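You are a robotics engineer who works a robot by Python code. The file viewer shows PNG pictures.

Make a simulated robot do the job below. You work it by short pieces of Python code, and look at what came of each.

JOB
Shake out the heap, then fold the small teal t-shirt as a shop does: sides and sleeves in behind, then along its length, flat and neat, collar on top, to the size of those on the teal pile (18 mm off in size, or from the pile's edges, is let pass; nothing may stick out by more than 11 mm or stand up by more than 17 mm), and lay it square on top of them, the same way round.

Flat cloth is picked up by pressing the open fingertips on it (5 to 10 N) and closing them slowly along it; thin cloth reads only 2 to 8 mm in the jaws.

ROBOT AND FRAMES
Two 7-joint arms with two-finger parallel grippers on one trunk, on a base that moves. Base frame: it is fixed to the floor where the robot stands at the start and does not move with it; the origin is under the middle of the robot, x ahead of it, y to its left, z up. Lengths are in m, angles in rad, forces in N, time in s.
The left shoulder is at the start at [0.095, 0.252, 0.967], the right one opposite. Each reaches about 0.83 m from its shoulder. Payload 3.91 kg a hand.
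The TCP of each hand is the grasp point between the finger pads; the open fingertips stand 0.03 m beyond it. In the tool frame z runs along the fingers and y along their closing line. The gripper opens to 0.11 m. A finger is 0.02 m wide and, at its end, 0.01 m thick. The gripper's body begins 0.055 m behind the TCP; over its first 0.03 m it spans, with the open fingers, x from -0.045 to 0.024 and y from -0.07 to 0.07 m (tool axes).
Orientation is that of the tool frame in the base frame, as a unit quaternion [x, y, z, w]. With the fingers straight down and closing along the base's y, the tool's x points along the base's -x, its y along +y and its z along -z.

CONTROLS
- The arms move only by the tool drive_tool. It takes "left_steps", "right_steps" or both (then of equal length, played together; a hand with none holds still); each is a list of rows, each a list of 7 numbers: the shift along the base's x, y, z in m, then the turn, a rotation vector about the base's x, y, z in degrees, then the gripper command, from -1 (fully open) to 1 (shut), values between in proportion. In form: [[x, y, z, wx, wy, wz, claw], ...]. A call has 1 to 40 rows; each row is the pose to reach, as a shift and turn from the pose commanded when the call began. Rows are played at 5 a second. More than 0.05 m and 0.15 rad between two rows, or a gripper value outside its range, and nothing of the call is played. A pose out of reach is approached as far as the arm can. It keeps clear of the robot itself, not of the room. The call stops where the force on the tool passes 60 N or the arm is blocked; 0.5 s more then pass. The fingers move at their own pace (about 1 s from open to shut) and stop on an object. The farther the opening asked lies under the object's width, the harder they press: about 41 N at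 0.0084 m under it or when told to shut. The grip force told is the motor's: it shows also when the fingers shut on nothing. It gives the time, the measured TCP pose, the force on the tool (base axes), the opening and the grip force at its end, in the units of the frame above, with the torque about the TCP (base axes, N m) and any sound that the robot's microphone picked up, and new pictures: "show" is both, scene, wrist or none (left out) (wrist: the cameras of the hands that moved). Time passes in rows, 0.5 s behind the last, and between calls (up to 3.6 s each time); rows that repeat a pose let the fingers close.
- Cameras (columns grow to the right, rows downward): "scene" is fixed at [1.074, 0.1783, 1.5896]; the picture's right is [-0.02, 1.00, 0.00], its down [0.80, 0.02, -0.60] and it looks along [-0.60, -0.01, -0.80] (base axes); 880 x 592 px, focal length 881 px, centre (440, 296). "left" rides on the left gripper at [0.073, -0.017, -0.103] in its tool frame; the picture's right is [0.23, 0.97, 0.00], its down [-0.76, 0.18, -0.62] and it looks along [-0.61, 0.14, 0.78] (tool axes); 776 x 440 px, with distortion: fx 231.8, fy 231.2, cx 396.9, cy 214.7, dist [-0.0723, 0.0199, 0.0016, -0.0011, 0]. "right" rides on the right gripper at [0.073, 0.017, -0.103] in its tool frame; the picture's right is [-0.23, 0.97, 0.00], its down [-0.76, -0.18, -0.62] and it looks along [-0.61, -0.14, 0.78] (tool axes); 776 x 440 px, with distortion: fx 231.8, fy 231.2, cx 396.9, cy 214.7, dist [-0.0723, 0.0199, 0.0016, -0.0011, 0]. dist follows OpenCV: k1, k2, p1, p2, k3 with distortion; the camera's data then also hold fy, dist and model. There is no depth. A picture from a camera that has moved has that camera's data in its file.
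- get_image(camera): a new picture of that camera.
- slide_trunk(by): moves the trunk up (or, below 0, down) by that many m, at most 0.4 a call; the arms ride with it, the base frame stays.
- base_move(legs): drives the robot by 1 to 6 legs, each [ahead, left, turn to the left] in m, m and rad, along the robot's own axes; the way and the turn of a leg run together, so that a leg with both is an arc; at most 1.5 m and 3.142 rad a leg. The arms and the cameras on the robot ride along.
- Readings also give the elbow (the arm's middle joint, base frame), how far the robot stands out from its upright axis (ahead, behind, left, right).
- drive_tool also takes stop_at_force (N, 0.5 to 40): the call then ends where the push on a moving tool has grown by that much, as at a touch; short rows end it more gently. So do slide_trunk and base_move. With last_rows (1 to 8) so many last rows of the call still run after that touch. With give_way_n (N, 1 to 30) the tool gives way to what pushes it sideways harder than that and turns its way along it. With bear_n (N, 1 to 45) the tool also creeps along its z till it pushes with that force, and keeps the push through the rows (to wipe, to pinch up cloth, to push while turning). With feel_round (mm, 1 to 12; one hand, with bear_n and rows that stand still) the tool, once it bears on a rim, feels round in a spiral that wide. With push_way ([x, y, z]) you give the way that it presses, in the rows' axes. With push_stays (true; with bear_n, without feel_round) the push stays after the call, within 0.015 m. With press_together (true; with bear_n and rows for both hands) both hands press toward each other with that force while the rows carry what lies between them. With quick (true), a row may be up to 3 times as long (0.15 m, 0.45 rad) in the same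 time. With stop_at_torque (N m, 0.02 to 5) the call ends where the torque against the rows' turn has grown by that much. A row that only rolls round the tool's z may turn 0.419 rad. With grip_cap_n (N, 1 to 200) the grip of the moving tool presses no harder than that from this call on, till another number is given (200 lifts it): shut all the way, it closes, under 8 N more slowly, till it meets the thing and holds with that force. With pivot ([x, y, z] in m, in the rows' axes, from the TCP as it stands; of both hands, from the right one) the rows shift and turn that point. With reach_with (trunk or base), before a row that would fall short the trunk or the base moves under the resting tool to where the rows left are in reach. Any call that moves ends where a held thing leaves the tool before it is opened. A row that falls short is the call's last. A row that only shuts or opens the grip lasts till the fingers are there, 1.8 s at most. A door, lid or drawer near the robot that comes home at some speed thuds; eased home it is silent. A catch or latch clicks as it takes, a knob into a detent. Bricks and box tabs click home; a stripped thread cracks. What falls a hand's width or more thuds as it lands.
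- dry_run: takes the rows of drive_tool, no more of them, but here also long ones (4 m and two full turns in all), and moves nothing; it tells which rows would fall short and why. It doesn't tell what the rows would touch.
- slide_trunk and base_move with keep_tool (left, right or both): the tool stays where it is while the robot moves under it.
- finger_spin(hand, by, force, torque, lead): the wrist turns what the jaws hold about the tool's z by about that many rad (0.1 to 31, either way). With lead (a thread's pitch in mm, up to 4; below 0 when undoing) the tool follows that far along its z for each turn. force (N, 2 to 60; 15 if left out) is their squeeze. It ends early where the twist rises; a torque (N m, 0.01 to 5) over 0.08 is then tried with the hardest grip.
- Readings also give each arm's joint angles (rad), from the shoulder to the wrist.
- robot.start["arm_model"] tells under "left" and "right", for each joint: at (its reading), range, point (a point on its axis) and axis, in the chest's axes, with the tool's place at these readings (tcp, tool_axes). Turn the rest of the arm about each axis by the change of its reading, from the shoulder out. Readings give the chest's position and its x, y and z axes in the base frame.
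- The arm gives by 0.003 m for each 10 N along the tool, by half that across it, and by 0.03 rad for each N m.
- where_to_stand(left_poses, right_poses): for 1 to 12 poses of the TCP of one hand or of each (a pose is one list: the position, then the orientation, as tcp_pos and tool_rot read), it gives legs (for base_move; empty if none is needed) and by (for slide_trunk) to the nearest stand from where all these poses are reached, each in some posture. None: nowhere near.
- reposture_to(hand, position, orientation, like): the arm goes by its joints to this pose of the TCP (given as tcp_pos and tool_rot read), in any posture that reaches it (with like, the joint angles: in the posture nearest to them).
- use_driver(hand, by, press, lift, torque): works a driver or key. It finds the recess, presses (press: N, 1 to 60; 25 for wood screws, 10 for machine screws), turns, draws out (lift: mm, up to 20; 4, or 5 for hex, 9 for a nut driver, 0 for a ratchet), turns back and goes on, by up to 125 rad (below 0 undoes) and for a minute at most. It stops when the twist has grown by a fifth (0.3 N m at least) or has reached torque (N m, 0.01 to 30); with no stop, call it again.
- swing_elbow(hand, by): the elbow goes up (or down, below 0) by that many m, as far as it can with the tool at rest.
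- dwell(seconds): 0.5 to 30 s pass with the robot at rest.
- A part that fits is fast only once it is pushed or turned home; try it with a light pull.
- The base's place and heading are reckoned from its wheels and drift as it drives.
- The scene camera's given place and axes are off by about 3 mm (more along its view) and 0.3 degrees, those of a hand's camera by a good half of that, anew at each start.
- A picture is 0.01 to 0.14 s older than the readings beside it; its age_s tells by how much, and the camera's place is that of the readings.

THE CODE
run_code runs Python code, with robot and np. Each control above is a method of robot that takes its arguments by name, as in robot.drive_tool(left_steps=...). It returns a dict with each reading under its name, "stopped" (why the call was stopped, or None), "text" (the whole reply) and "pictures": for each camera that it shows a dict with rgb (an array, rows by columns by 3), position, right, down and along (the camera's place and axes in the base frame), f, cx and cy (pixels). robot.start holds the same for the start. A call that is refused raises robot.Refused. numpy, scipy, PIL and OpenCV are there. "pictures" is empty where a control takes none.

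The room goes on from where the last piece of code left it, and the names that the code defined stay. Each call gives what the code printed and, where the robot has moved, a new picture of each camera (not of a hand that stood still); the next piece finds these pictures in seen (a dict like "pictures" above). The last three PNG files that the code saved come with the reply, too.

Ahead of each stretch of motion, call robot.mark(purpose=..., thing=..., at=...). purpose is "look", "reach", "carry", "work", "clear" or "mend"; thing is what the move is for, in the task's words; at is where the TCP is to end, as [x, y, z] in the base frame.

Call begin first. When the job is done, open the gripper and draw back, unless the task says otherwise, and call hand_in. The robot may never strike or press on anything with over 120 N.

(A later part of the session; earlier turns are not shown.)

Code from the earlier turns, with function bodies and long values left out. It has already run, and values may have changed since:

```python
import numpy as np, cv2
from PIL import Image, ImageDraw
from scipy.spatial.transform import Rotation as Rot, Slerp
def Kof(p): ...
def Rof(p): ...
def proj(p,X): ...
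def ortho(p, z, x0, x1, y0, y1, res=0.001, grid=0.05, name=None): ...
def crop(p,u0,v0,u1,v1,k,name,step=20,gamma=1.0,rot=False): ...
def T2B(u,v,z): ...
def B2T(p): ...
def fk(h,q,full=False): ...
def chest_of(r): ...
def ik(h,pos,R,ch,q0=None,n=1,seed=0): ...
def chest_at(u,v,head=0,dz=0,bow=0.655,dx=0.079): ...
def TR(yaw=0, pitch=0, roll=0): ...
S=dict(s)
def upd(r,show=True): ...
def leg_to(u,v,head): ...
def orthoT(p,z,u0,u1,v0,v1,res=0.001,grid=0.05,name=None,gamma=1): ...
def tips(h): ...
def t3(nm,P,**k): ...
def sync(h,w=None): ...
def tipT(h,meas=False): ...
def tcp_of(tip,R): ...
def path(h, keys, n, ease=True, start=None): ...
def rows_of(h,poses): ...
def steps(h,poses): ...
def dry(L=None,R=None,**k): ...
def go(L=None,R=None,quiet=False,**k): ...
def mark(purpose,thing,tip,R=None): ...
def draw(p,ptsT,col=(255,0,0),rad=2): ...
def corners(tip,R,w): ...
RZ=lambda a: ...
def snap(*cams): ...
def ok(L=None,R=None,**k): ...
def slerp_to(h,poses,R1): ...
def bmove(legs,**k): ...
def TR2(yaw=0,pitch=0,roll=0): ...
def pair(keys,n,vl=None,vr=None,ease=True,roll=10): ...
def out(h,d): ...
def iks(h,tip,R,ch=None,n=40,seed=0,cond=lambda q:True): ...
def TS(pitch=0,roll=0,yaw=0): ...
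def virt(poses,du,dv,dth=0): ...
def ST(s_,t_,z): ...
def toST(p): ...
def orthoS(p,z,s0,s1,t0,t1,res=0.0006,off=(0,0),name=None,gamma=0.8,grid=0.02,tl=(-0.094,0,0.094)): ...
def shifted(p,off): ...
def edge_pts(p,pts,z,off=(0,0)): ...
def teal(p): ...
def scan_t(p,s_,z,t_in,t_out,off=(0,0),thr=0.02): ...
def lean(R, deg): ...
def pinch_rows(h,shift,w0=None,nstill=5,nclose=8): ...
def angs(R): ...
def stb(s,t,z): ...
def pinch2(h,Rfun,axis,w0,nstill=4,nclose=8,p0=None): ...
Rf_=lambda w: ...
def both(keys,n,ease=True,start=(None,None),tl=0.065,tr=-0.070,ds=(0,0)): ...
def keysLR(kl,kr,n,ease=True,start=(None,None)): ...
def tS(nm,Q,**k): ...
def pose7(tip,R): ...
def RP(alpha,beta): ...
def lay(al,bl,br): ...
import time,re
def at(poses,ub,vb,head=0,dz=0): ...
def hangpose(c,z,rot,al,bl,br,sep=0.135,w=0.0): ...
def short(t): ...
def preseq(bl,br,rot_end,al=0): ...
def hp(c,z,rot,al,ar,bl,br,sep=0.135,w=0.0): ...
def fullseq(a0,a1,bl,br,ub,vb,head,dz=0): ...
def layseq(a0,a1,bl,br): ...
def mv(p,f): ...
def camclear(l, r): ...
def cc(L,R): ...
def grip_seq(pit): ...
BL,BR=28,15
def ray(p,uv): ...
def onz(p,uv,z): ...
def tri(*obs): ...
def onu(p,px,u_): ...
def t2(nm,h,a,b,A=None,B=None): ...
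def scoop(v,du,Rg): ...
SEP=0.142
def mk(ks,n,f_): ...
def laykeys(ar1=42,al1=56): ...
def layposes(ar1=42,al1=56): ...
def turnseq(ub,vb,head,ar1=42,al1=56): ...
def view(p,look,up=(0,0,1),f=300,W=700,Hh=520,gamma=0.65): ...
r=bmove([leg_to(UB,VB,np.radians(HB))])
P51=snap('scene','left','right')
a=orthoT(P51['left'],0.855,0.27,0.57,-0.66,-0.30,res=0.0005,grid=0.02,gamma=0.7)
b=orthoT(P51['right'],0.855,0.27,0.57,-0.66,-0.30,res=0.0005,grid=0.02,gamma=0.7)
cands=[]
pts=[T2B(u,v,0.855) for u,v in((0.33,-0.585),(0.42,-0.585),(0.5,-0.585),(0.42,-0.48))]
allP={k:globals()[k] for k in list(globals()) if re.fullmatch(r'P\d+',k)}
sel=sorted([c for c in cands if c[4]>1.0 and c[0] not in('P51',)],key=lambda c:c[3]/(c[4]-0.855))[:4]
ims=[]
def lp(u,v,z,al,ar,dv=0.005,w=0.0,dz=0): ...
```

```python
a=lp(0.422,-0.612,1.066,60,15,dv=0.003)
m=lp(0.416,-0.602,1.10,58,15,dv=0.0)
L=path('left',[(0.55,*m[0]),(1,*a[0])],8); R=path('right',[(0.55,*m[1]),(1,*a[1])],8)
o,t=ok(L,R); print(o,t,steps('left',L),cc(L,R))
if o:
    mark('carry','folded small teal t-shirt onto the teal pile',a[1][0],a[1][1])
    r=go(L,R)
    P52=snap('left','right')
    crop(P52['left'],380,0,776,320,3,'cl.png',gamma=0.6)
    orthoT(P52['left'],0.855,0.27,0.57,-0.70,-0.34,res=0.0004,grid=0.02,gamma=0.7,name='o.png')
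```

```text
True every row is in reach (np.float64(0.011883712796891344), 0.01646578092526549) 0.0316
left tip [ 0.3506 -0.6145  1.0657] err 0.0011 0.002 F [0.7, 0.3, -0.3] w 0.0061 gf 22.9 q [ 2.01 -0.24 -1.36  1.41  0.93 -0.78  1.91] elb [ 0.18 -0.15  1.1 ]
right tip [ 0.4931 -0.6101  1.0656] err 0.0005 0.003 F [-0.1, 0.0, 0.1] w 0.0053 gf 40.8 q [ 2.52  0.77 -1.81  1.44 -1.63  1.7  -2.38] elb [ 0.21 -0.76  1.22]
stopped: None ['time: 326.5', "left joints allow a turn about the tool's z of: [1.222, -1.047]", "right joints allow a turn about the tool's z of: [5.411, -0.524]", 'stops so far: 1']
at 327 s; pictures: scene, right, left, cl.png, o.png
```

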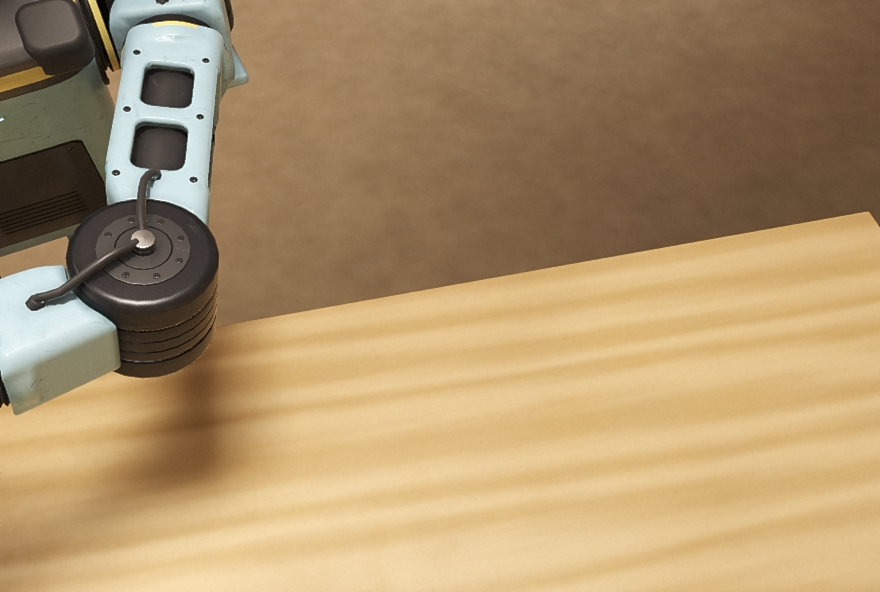

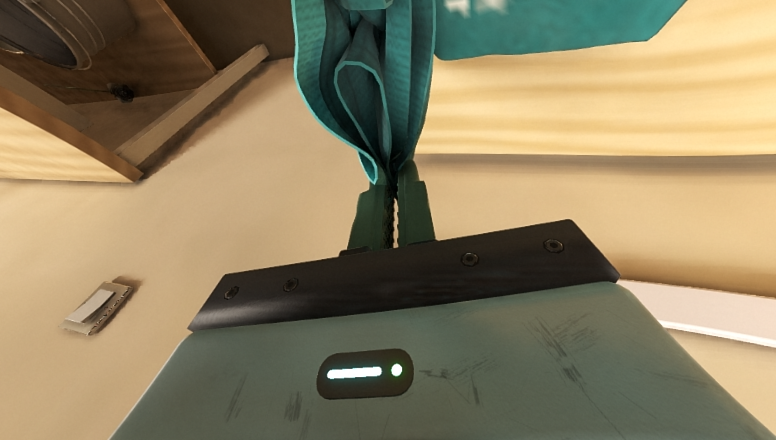

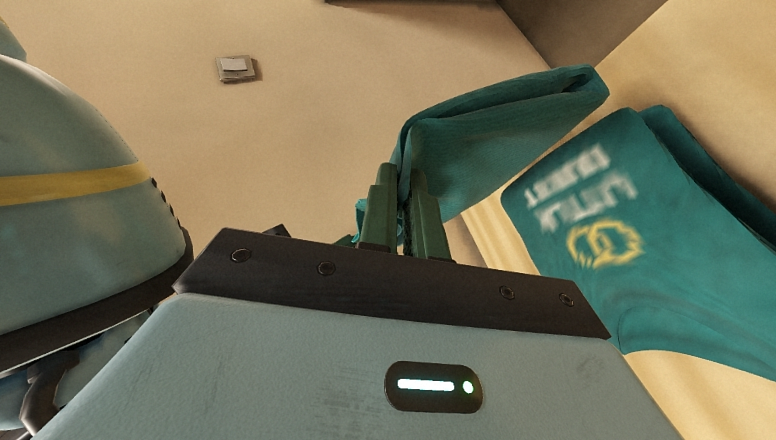

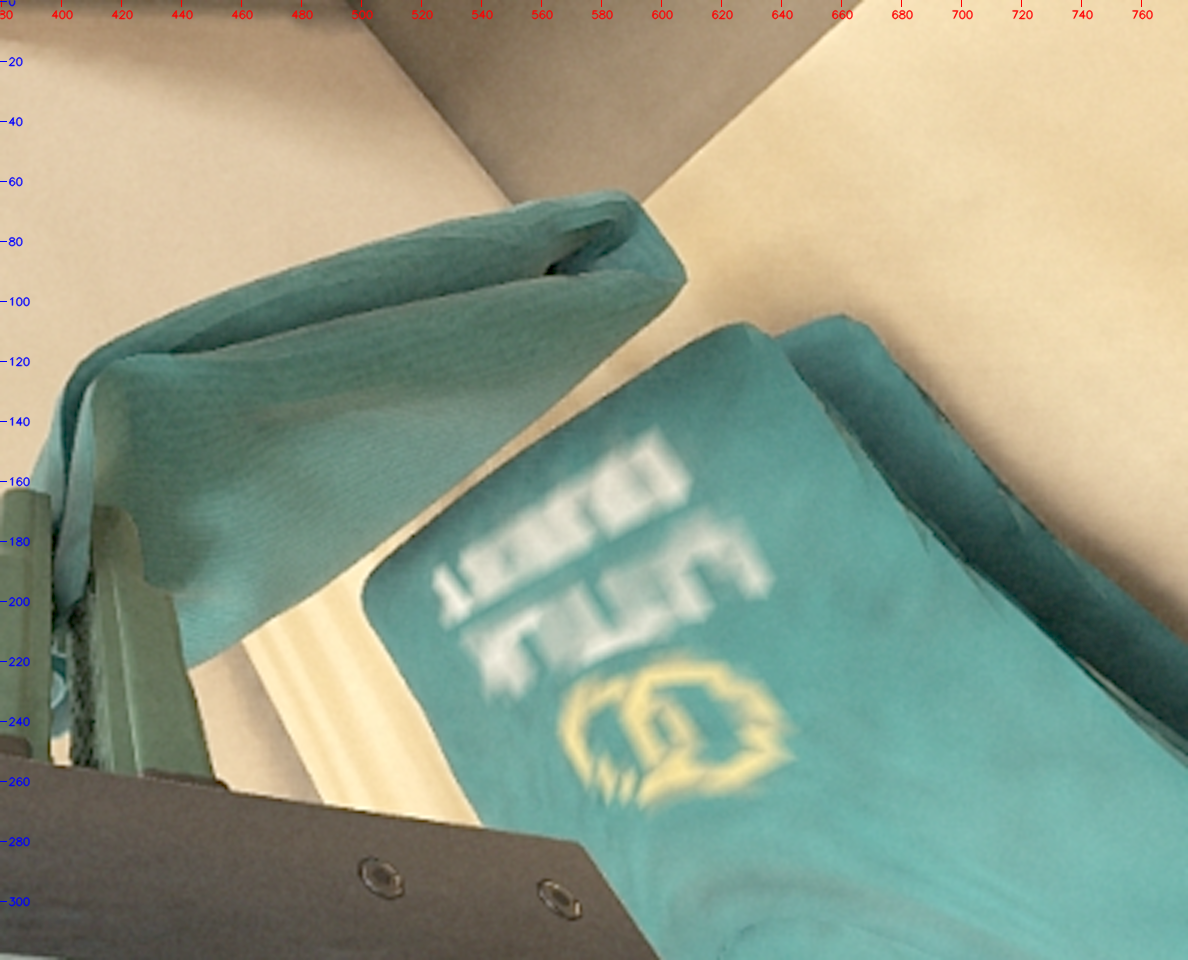

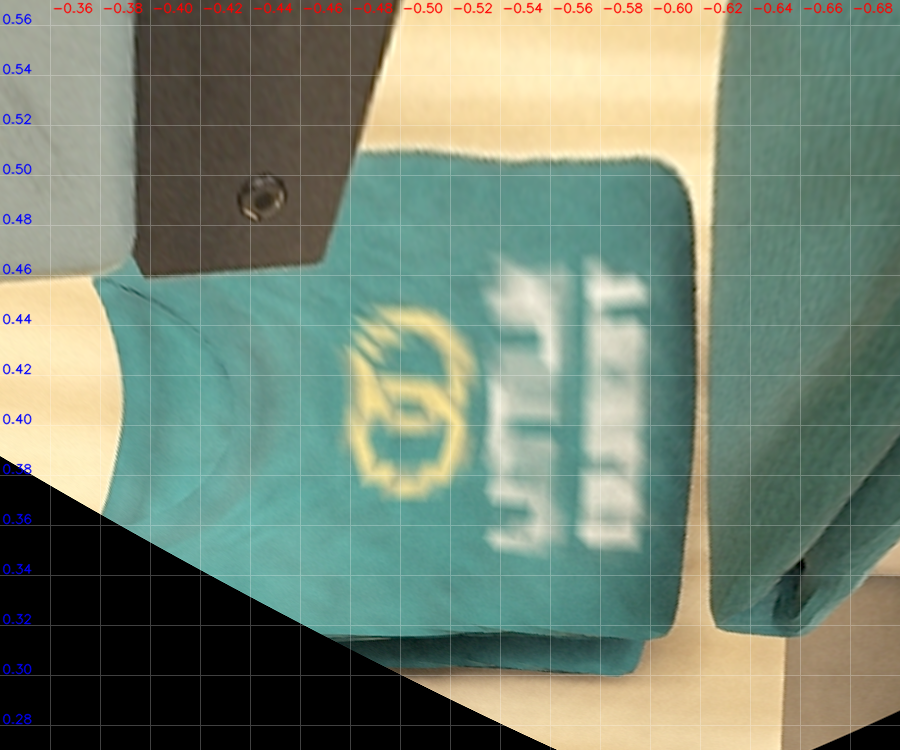

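```python
ks=[(0.14,0.4235,-0.605,1.036,60,16),(0.33,0.422,-0.565,1.02,59,20),(0.55,0.420,-0.52,0.985,58,27),(0.85,0.417,-0.465,0.926,56,37),(1,0.4155,-0.436,0.899,56,41)]
L,R=mk(ks,17,lambda u,v,z,al,ar: lp(u,v,z,al,ar))
o,t=ok(L,R); print(o,t,steps('left',L),steps('right',R),cc(L,R))
if o:
    mark('carry','folded small teal t-shirt onto the teal pile',R[-1][0],R[-1][1])
    r=go(L,R)
    P53=snap('left','right')
    for c in('left','right'): Image.fromarray((255*(P53[c]['rgb'][:330,100:700]/255.)**0.65).astype(np.uint8)).resize((1500,825),Image.LANCZOS).save(f'n_{c}.png')
```

```text
True every row is in reach (np.float64(0.020519061258702453), 0.008586009235016638) (np.float64(0.021870783113480403), 0.044119796022108984) 0.0201
left tip [ 0.3443 -0.4387  0.8993] err 0.0004 0.004 F [0.9, 0.1, 0.7] w 0.0061 gf 22.5 q [ 1.74  0.28 -1.53  1.81  0.74 -0.62  1.86] elb [0.14 0.02 1.01]
right tip [ 0.4864 -0.4335  0.899 ] err 0.0001 0.005 F [-0.3, -0.4, 0.9] w 0.0053 gf 41.7 q [ 2.2   0.1  -2.02  1.09 -1.79  1.77 -2.11] elb [ 0.27 -0.54  1.15]
stopped: None ['time: 330.8', "left joints allow a turn about the tool's z of: [4.363, -2.094]", "right joints allow a turn about the tool's z of: [5.236, -0.873]", 'stops so far: 1']
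at 331 s; pictures: scene, right, left, n_left.png, n_right.png
```

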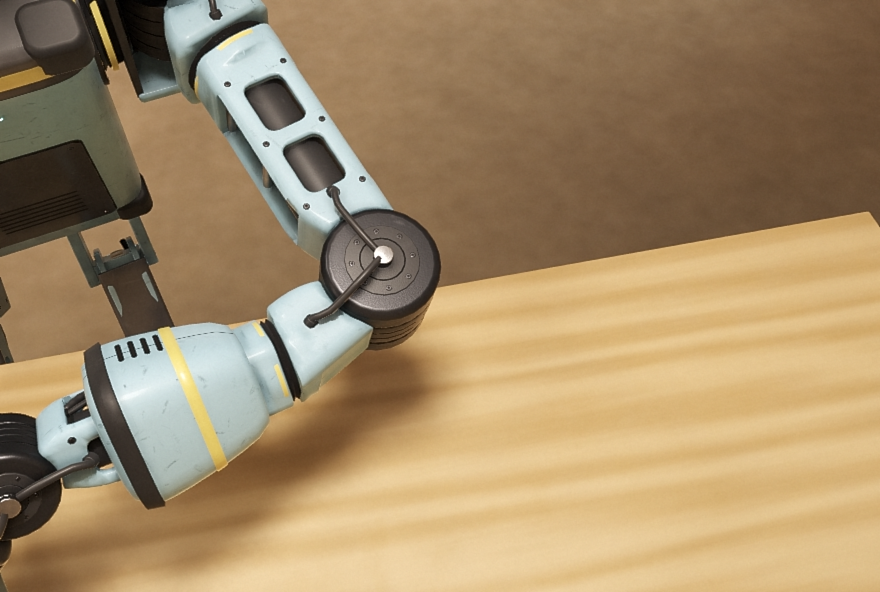

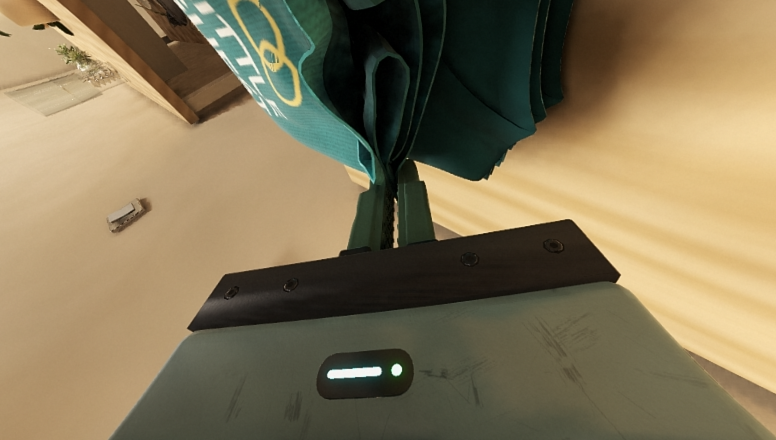

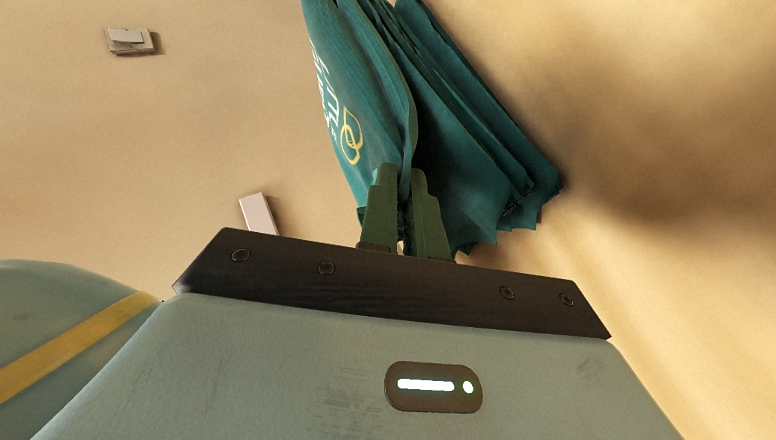

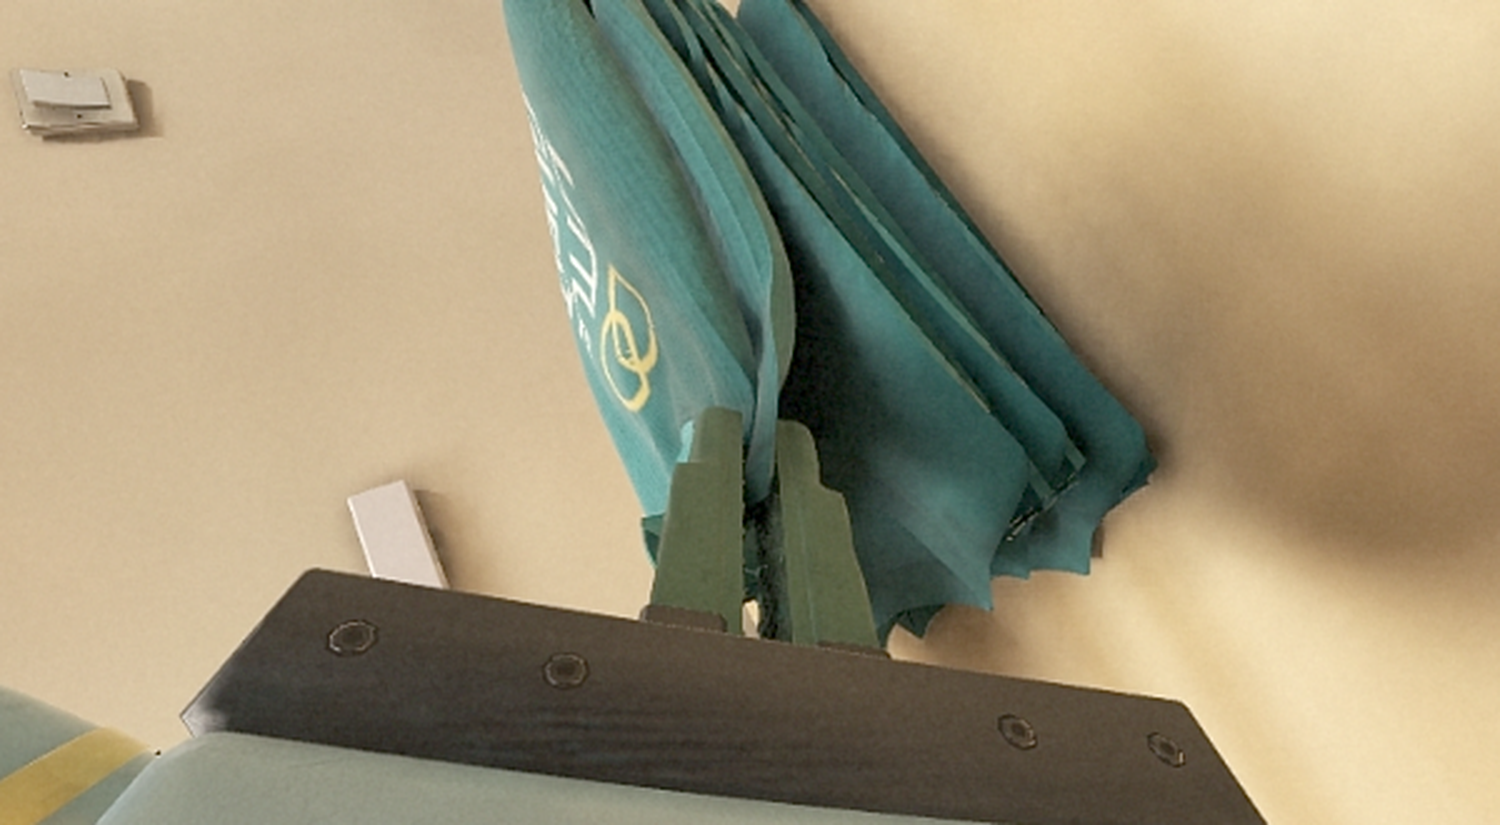

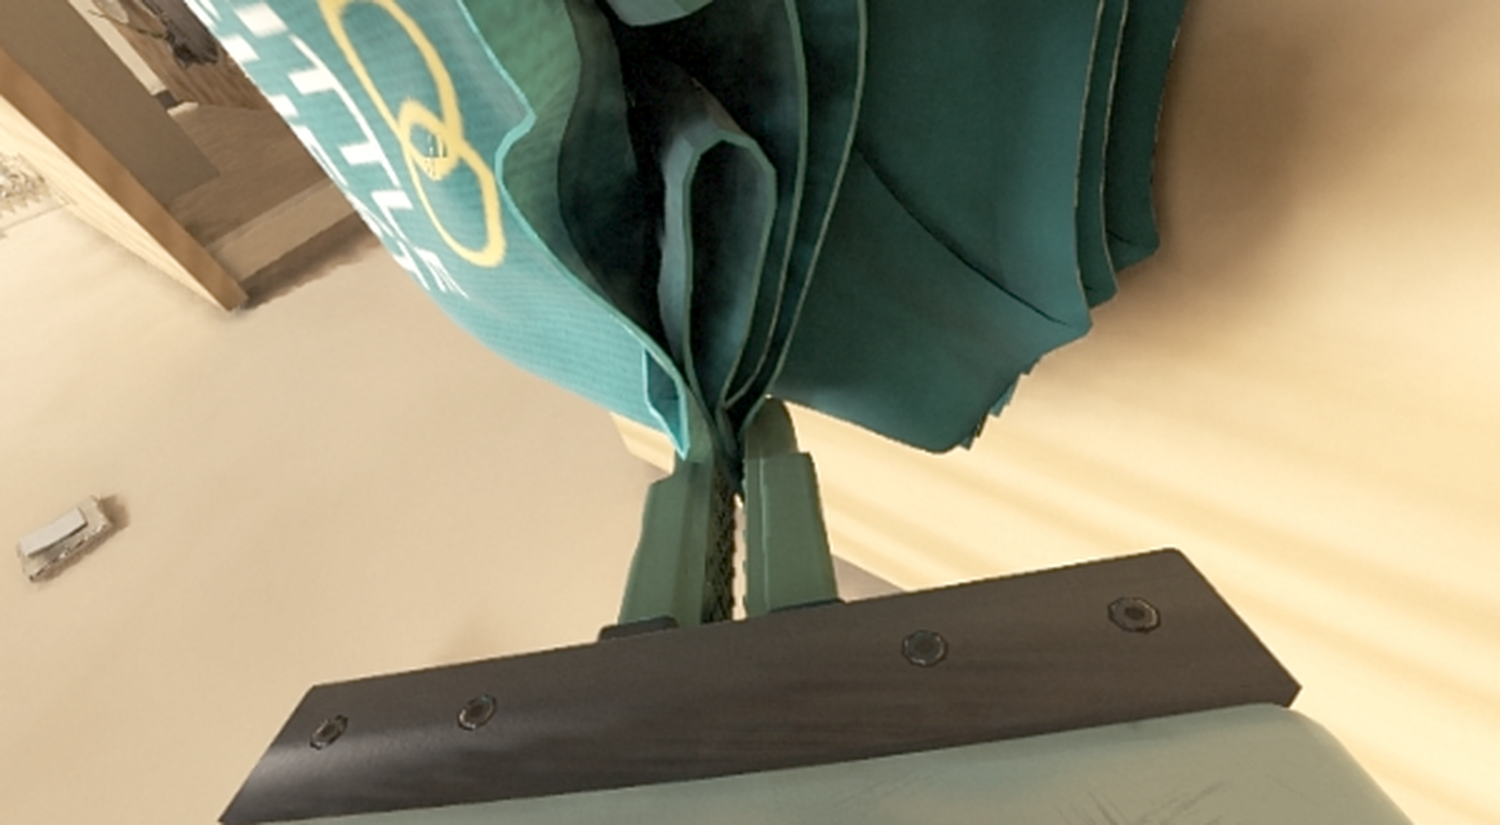

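```python
def tt(nm,*obs):
    X,e=tri(*obs); print(nm,B2T(X).round(4),e); return B2T(X)
tt('near neck (L)',(P51['left'],(726,266)),(P53['left'],(496.5,243.5)))
tt('far neck (L)',(P51['left'],(611,279)),(P53['left'],(456,250)))
tt('far shoulder (R)',(P51['right'],(585,42.5)),(P52['right'],(648,40)),(P53['right'],(480,181)))
tt('far neck (L,R)',(P53['left'],(456,250)),(P53['right'],(536,130)))
for z in(0.848,0.853): print(z,'near sh',B2T(onz(P53['left'],(510,181),z)).round(4),'far neck R',B2T(onz(P53['right'],(536,130),z)).round(4),'far sh R',B2T(onz(P53['right'],(480,181),z)).round(4))
# own collar tip and print in the hands
h='right'
for nm,a,b in(('ring',(338,35+0),(0,0)),): pass
print(B2T(P53['left']['position']),B2T(P53['right']['position']))
tt('my rings cross',(P53['left'],(349,135)),(P53['right'],(272,59)))
tt('pile rings cross',(P51['left'],(583,188)),(P52['left'],(597,240)))
```

```text
near neck (L) [ 0.3544 -0.3724  0.8526] [0.0006, 0.0006]
far neck (L) [ 0.4734 -0.3746  0.8247] [0.0108, 0.0108]
far shoulder (R) [ 0.5104 -0.3937  0.8595] [0.0009, 0.0008, 0.0008]
far neck (L,R) [ 0.5031 -0.3803  0.799 ] [0.0032, 0.0032]
0.848 near sh [ 0.3183 -0.4009  0.848 ] far neck R [ 0.468  -0.3693  0.848 ] far sh R [ 0.5227 -0.3987  0.848 ]
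0.853 near sh [ 0.3138 -0.3999  0.853 ] far neck R [ 0.4645 -0.3685  0.853 ] far sh R [ 0.517  -0.3967  0.853 ]
[ 0.217  -0.379   0.9607] [ 0.3814 -0.3495  0.9718]
my rings cross [ 0.4229 -0.545   0.8861] [0.0013, 0.0013]
pile rings cross [ 0.4271 -0.5028  0.8262] [0.0008, 0.0008]
at 331 s; pictures: none, as the robot has not moved
```

```python
def RPs(al,b): return RZ(90)*TR2(-90,-al,-b)
def release(tip,al,b,w1=0.028):
    R_=RPs(al,b); n=np.array([0,-np.cos(np.radians(al)),np.sin(np.radians(al))])
    p1=tip+n*(w1-0.006)/2; d=np.array([-np.tan(np.radians(b))*0.6,1,0.1])
    return [(tip+n*0.005,R_,0.016),(p1,R_,w1),(p1,R_,w1)]+[(p1+d*x_,R_,w1) for x_ in(0.008,0.019,0.032,0.046,0.06)]
eL=np.array([0.3425,-0.410,0.870]); eR=np.array([0.4845,-0.405,0.8755])
for ar in(52,48,44):
    L=path('left',[(1,eL,RPs(60,BL),0)],5); R=path('right',[(1,eR,RPs(ar,BR),0)],5)
    L2=release(eL,60,BL); R2=release(eR,ar,BR)
    o,t=ok(L+L2,R+R2); print(ar,o,t[:250],cc(L+L2,R+R2))
    if o: break
# lowest corner of the left gripper's body and camera
for nm,(tp,R_,w) in(('L',L[-1]),('R',R[-1])):
    print(nm,[B2T(tcp_of(tp,R_)+R_.apply(q)).round(3) for q in([-0.045,0.07,-0.055],[0.024,0.07,-0.055],[0.073,0.017,-0.103])])
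if o:
    mark('carry','folded small teal t-shirt onto the teal pile',eR,R[-1][1])
    r=go(L,R)
    P54=snap('left','right')
    for c in('left','right'): Image.fromarray((255*(P54[c]['rgb'][:330,100:700]/255.)**0.65).astype(np.uint8)).resize((1500,825),Image.LANCZOS).save(f'n_{c}.png')
```

```text
52 False right hand would fall short: row 13 (row 13: the arm would meet the robot's body; short by 0.014 m and 0.0 rad; no clear posture reaches the last pose from here; it does with the base 0.071 m ahead and 0.071 to the left; it does with the tool turned  0.0217
48 True every row is in reach 0.0217
L [array([ 0.342, -0.292,  0.857]), array([ 0.281, -0.32 ,  0.841]), array([ 0.216, -0.329,  0.897])]
R [array([ 0.506, -0.288,  0.886]), array([ 0.439, -0.302,  0.874]), array([ 0.38 , -0.312,  0.936])]
left tip [ 0.3414 -0.4125  0.8745] err 0.0048 0.015 F [0.9, -3.4, 7.8] w 0.0065 gf 23.7 q [ 1.65  0.38 -1.53  1.82  0.71 -0.48  1.82] elb [0.12 0.04 0.99]
right tip [ 0.4832 -0.4056  0.8771] err 0.0021 0.003 F [0.5, -1.5, 3.5] w 0.0053 gf 41.2 q [ 2.11 -0.09 -2.09  0.85 -1.83  1.81 -2.18] elb [ 0.25 -0.49  1.11]
stopped: None ['time: 336.4', "left joints allow a turn about the tool's z of: [3.84, -2.094]", "right joints allow a turn about the tool's z of: [5.236, -0.698]", 'stops so far: 1']
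at 337 s; pictures: scene, right, left, n_left.png, n_right.png
```

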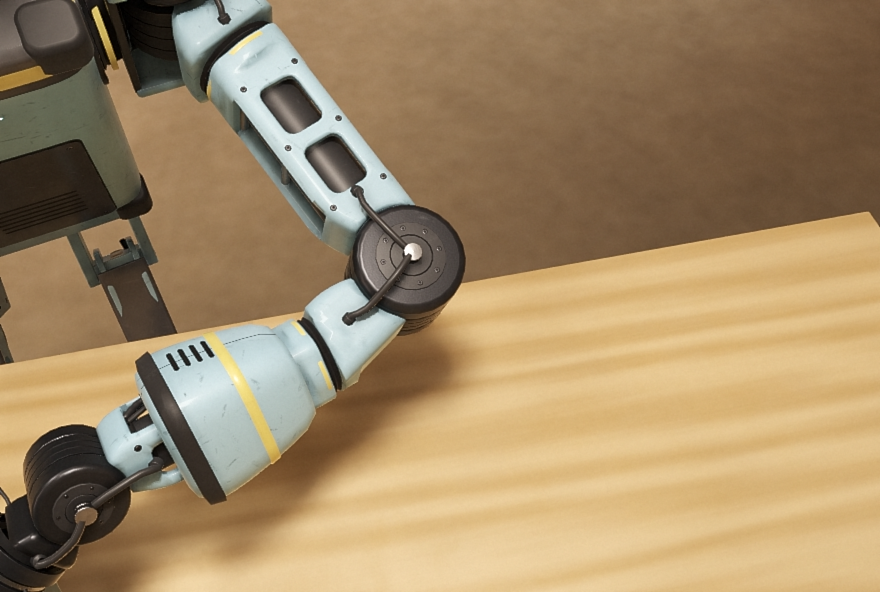

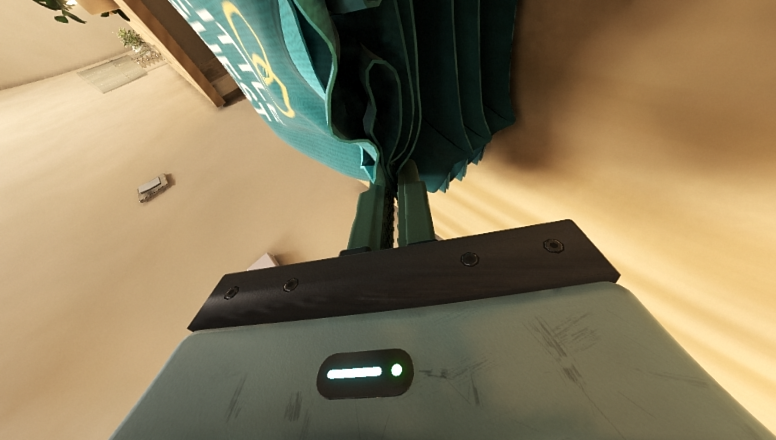

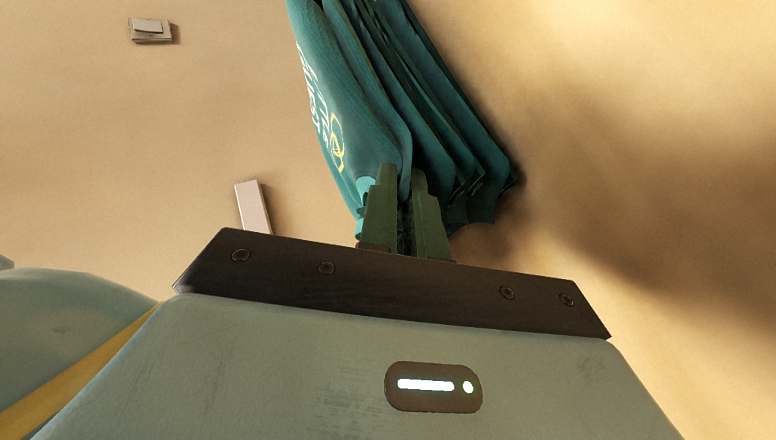

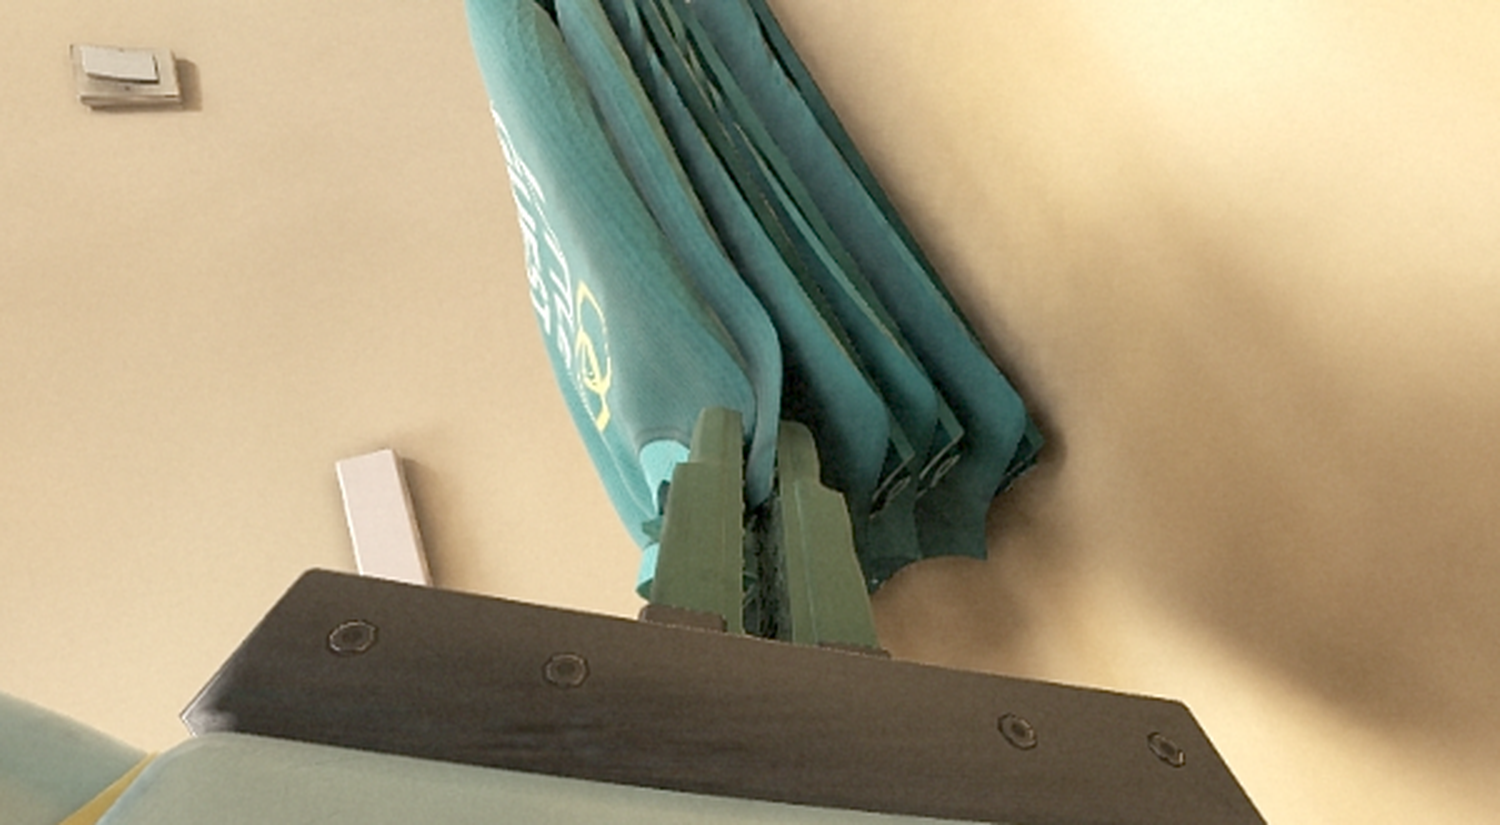

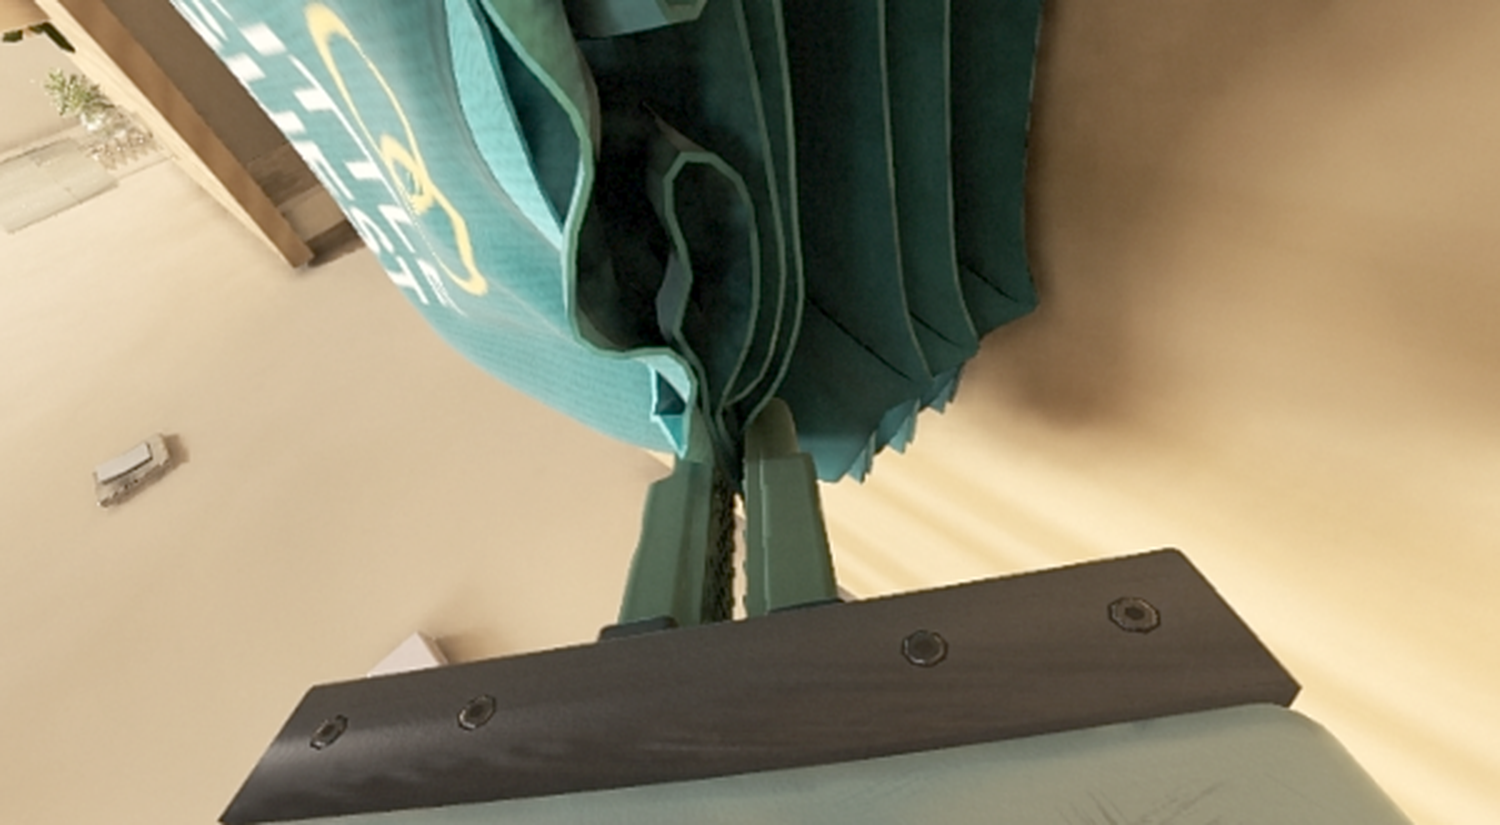

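```python
def campose(h,tip,R_):
    p=dict(P54[h]); R0=Rot.from_quat(S[h+'_tool_rot']); D=R_*R0.inv()
    p['position']=tcp_of(tip,R_)+D.apply(np.array(P54[h]['position'])-np.array(S[h+'_tcp_pos']))
    for k in('right','down','along'): p[k]=D.apply(P54[h][k])
    return p
cor=[(0.31,-0.37,0.88),(0.51,-0.37,0.88),(0.51,-0.62,0.88),(0.31,-0.62,0.88),(0.31,-0.62,0.80),(0.31,-0.37,0.80)]
for tip,al,b in(((0.33,-0.38,1.03),20,15),((0.35,-0.38,1.04),15,10),((0.36,-0.40,1.05),15,5),((0.36,-0.36,1.05),25,10)):
    p=campose('left',np.array(tip),RPs(al,b)); print(tip,al,b,B2T(p['position']).round(2),[proj(p,T2B(*c)).round(0).tolist() for c in cor])
for tip,al,b in(((0.50,-0.42,1.03),15,5),((0.52,-0.45,1.05),10,0)):
    p=campose('right',np.array(tip),RPs(al,b)); print(tip,al,b,B2T(p['position']).round(2),[proj(p,T2B(*c)).round(0).tolist() for c in cor])
```

```text
(0.33, -0.38, 1.03) 20 15 [ 0.22 -0.36  1.14] [[468.0, 82.0], [414.0, 203.0], [287.0, 142.0], [262.0, -1.0], [307.0, -7.0], [480.0, 62.0]]
(0.35, -0.38, 1.04) 15 10 [ 0.25 -0.37  1.16] [[460.0, 66.0], [410.0, 199.0], [273.0, 147.0], [245.0, -6.0], [290.0, -6.0], [466.0, 53.0]]
(0.36, -0.4, 1.05) 15 5 [ 0.28 -0.38  1.18] [[476.0, 73.0], [422.0, 207.0], [284.0, 156.0], [270.0, 10.0], [309.0, 13.0], [477.0, 65.0]]
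(0.36, -0.36, 1.05) 25 10 [ 0.26 -0.33  1.17] [[474.0, 57.0], [418.0, 193.0], [297.0, 131.0], [285.0, -13.0], [328.0, -9.0], [487.0, 50.0]]
(0.5, -0.42, 1.03) 15 5 [ 0.42 -0.37  1.15] [[-10000.0, -10000.0], [476.0, 100.0], [290.0, 128.0], [162.0, -99.0], [236.0, -74.0], [483.0, -263.0]]
(0.52, -0.45, 1.05) 10 0 [ 0.45 -0.41  1.18] [[-10000.0, -10000.0], [489.0, 84.0], [300.0, 123.0], [192.0, -100.0], [255.0, -65.0], [483.0, -211.0]]
at 337 s; pictures: none, as the robot has not moved
```

```python
sync('left');sync('right')
eL2=np.array([0.3418,-0.411,0.8772]); eR2=np.array([0.4838,-0.405,0.8795])
L=[(eL2,RPs(60,BL),0.0)]+release(eL2,60,BL); R=[(eR2,RPs(48,BR),0.0)]+release(eR2,48,BR)
R[-1]=(R[-1][0]+[0,-0.005,0.006],RPs(46,BR),0.028)
L3=path('left',[(0.35,(0.325,-0.345,0.945),RPs(45,22),0.045),(1,(0.335,-0.42,1.06),RPs(15,5),0.08)],12,start=L[-1])
R3=path('right',[(0.35,(0.482,-0.365,0.95),RPs(33,10),0.045),(1,(0.505,-0.49,1.06),RPs(8,0),0.08)],12,start=R[-1])
L+=L3;R+=R3
o,t=ok(L,R); print(o,t[:400],steps('left',L),steps('right',R),cc(L,R))
if o:
    mark('clear','folded small teal t-shirt',R[-1][0],R[-1][1])
    r=go(L,R)
    P55=snap('left','right')
    crop(P55['left'],230,0,560,260,4,'cl.png',gamma=0.65)
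    a=orthoT(P55['left'],0.88,0.27,0.57,-0.67,-0.32,res=0.0005,grid=0.02,gamma=0.7)
    b=orthoT(P55['right'],0.885,0.27,0.57,-0.67,-0.32,res=0.0005,grid=0.02,gamma=0.7)
    Image.fromarray(np.hstack([a,b])).save('o.png')
```

```text
True every row is in reach (np.float64(0.024341989599402643), 0.10033882445752994) (np.float64(0.02975238472295554), 0.07848490566274313) 0.0216
left tip [ 0.3352 -0.417   1.0562] err 0.0046 0.014 F [0.4, -0.2, 0.0] w 0.0802 gf 0.1 q [ 2.42 -0.06 -1.56  1.24  1.92 -1.4   1.15] elb [ 0.16 -0.1   1.23]
right tip [ 0.5062 -0.4883  1.0588] err 0.0024 0.005 F [-0.4, -0.1, 0.4] w 0.0806 gf 0.1 q [ 2.38  0.37 -1.66  0.89 -1.46  1.86 -2.46] elb [ 0.26 -0.63  1.21]
stopped: None ['time: 341.5', "left joints allow a turn about the tool's z of: [4.189, -1.92]", "right joints allow a turn about the tool's z of: [5.411, -0.524]", 'stops so far: 1']
at 342 s; pictures: scene, right, left, cl.png, o.png
```

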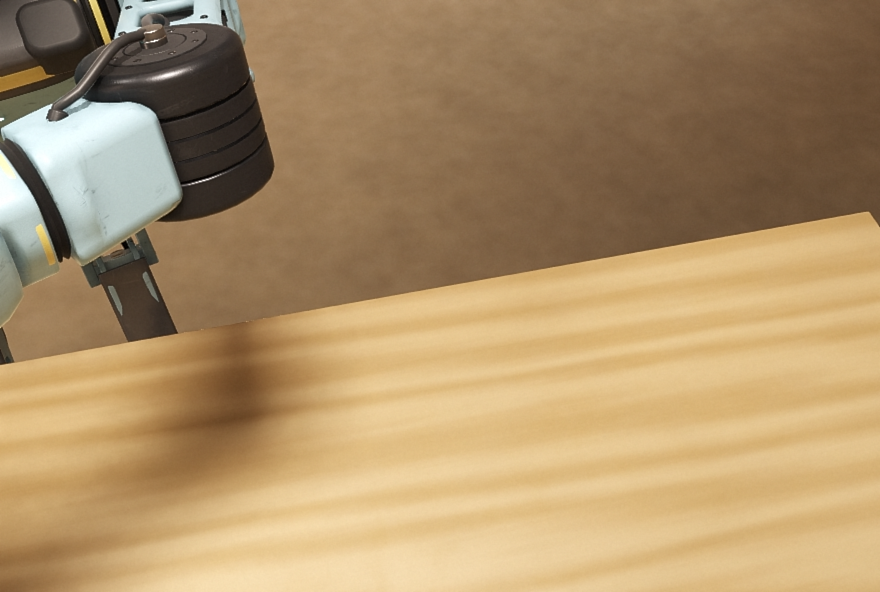

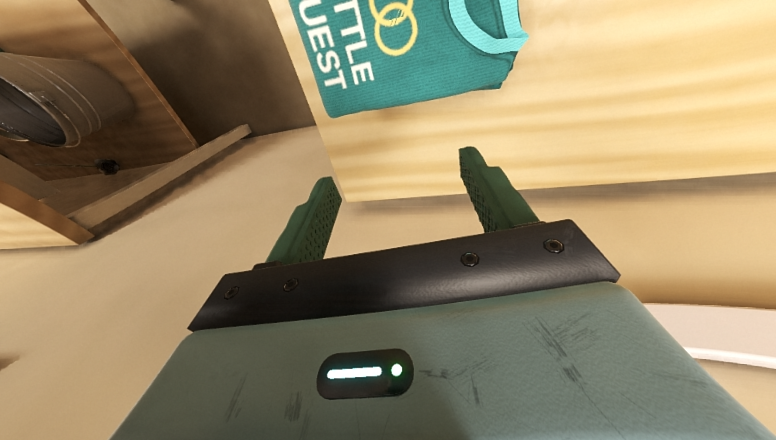

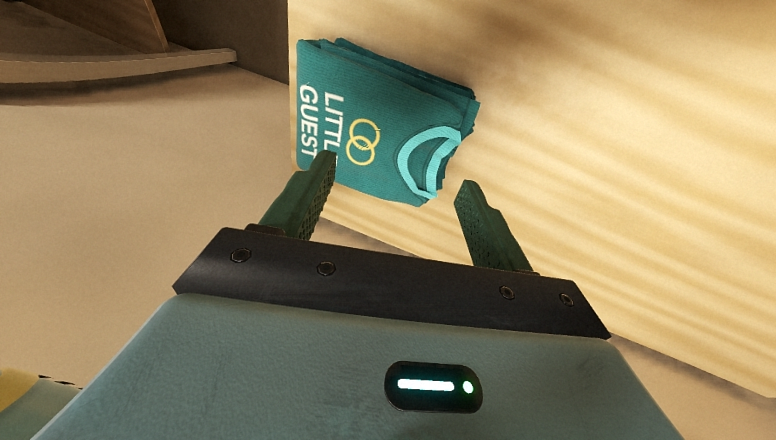

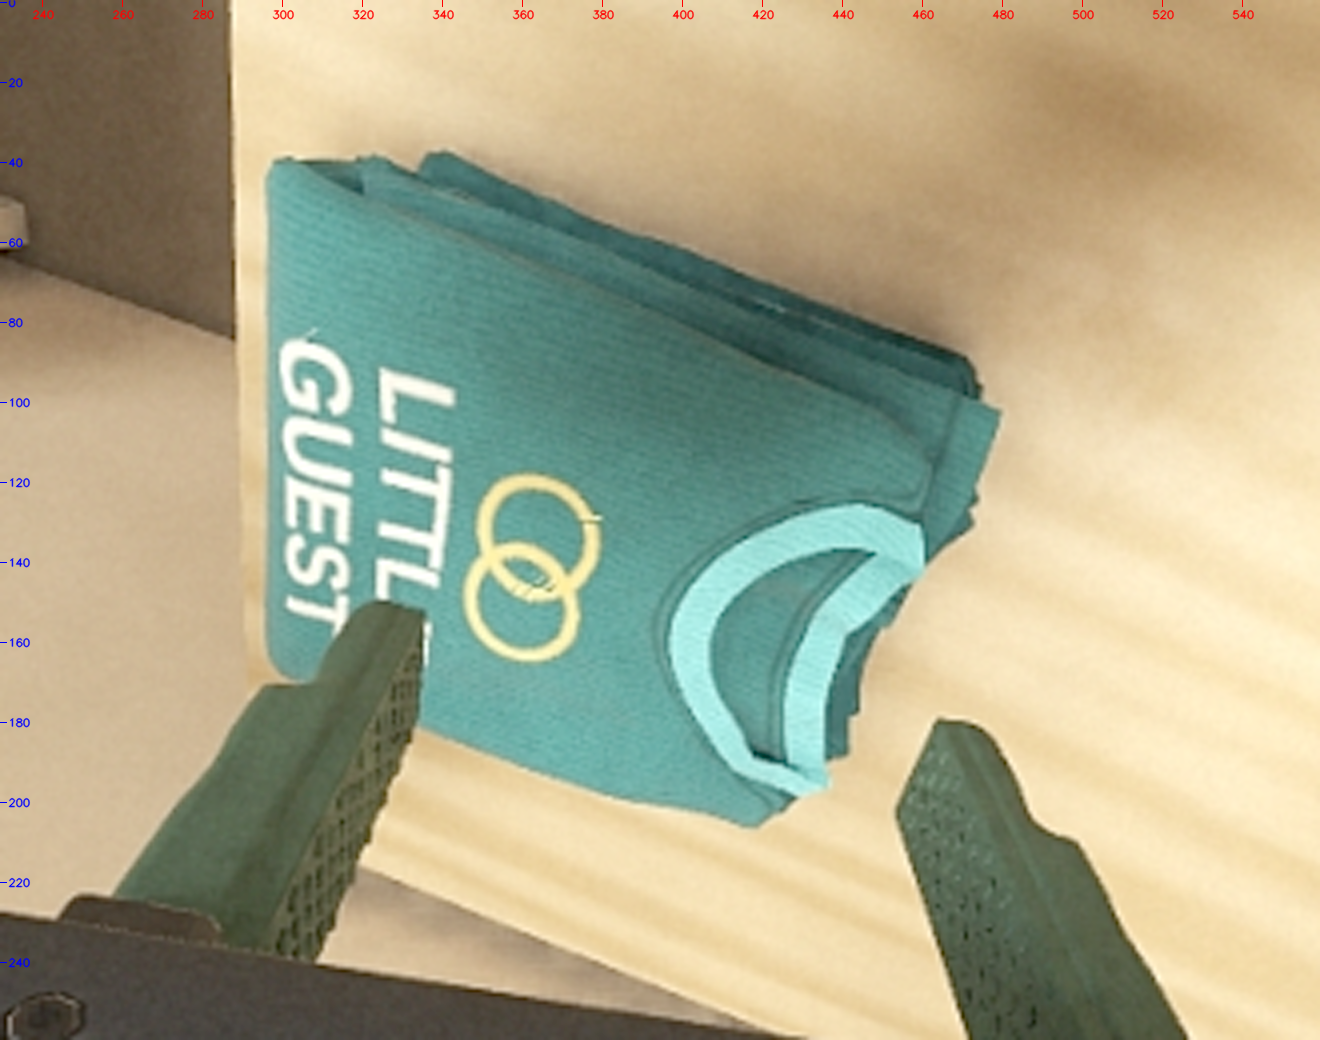

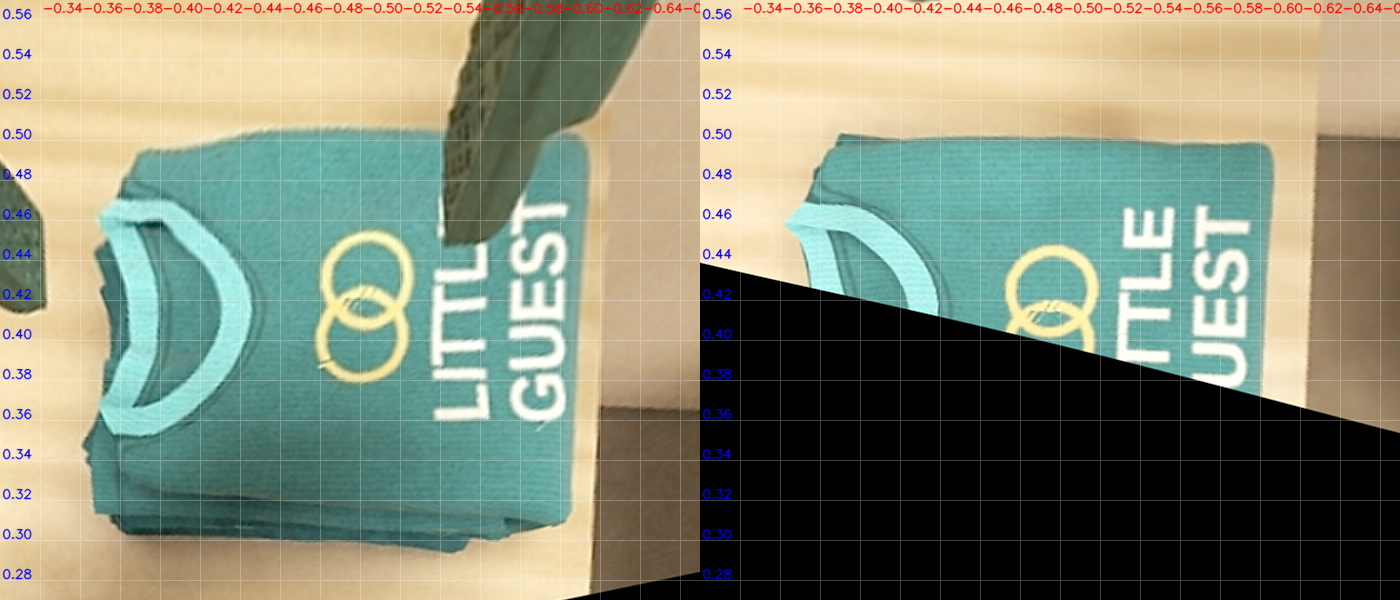

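```python
def avgsnap(n=6):
    out=snap('left','right')
    for c in out:
        acc=out[c]['rgb'].astype(float)
        for i in range(n-1): acc+=robot.get_image(camera=c)['pictures'][c]['rgb']
        out[c]=dict(out[c]); out[c]['rgb']=(acc/n).round().astype(np.uint8)
    return out
P55=avgsnap()
for h in('left','right'): print(h,B2T(P55[h]['position']))
crop(P55['left'],400,70,500,220,8,'cl.png',step=10,gamma=0.6)
crop(P55['right'],280,0,550,130,5,'cr.png',step=10,gamma=0.7)
crop(P55['left'],280,25,400,190,7,'cl2.png',step=10,gamma=0.6)
```

```text
left [ 0.2502 -0.4028  1.1836]
right [ 0.4332 -0.4538  1.189 ]
at 342 s; pictures: cl.png, cr.png, cl2.png
```

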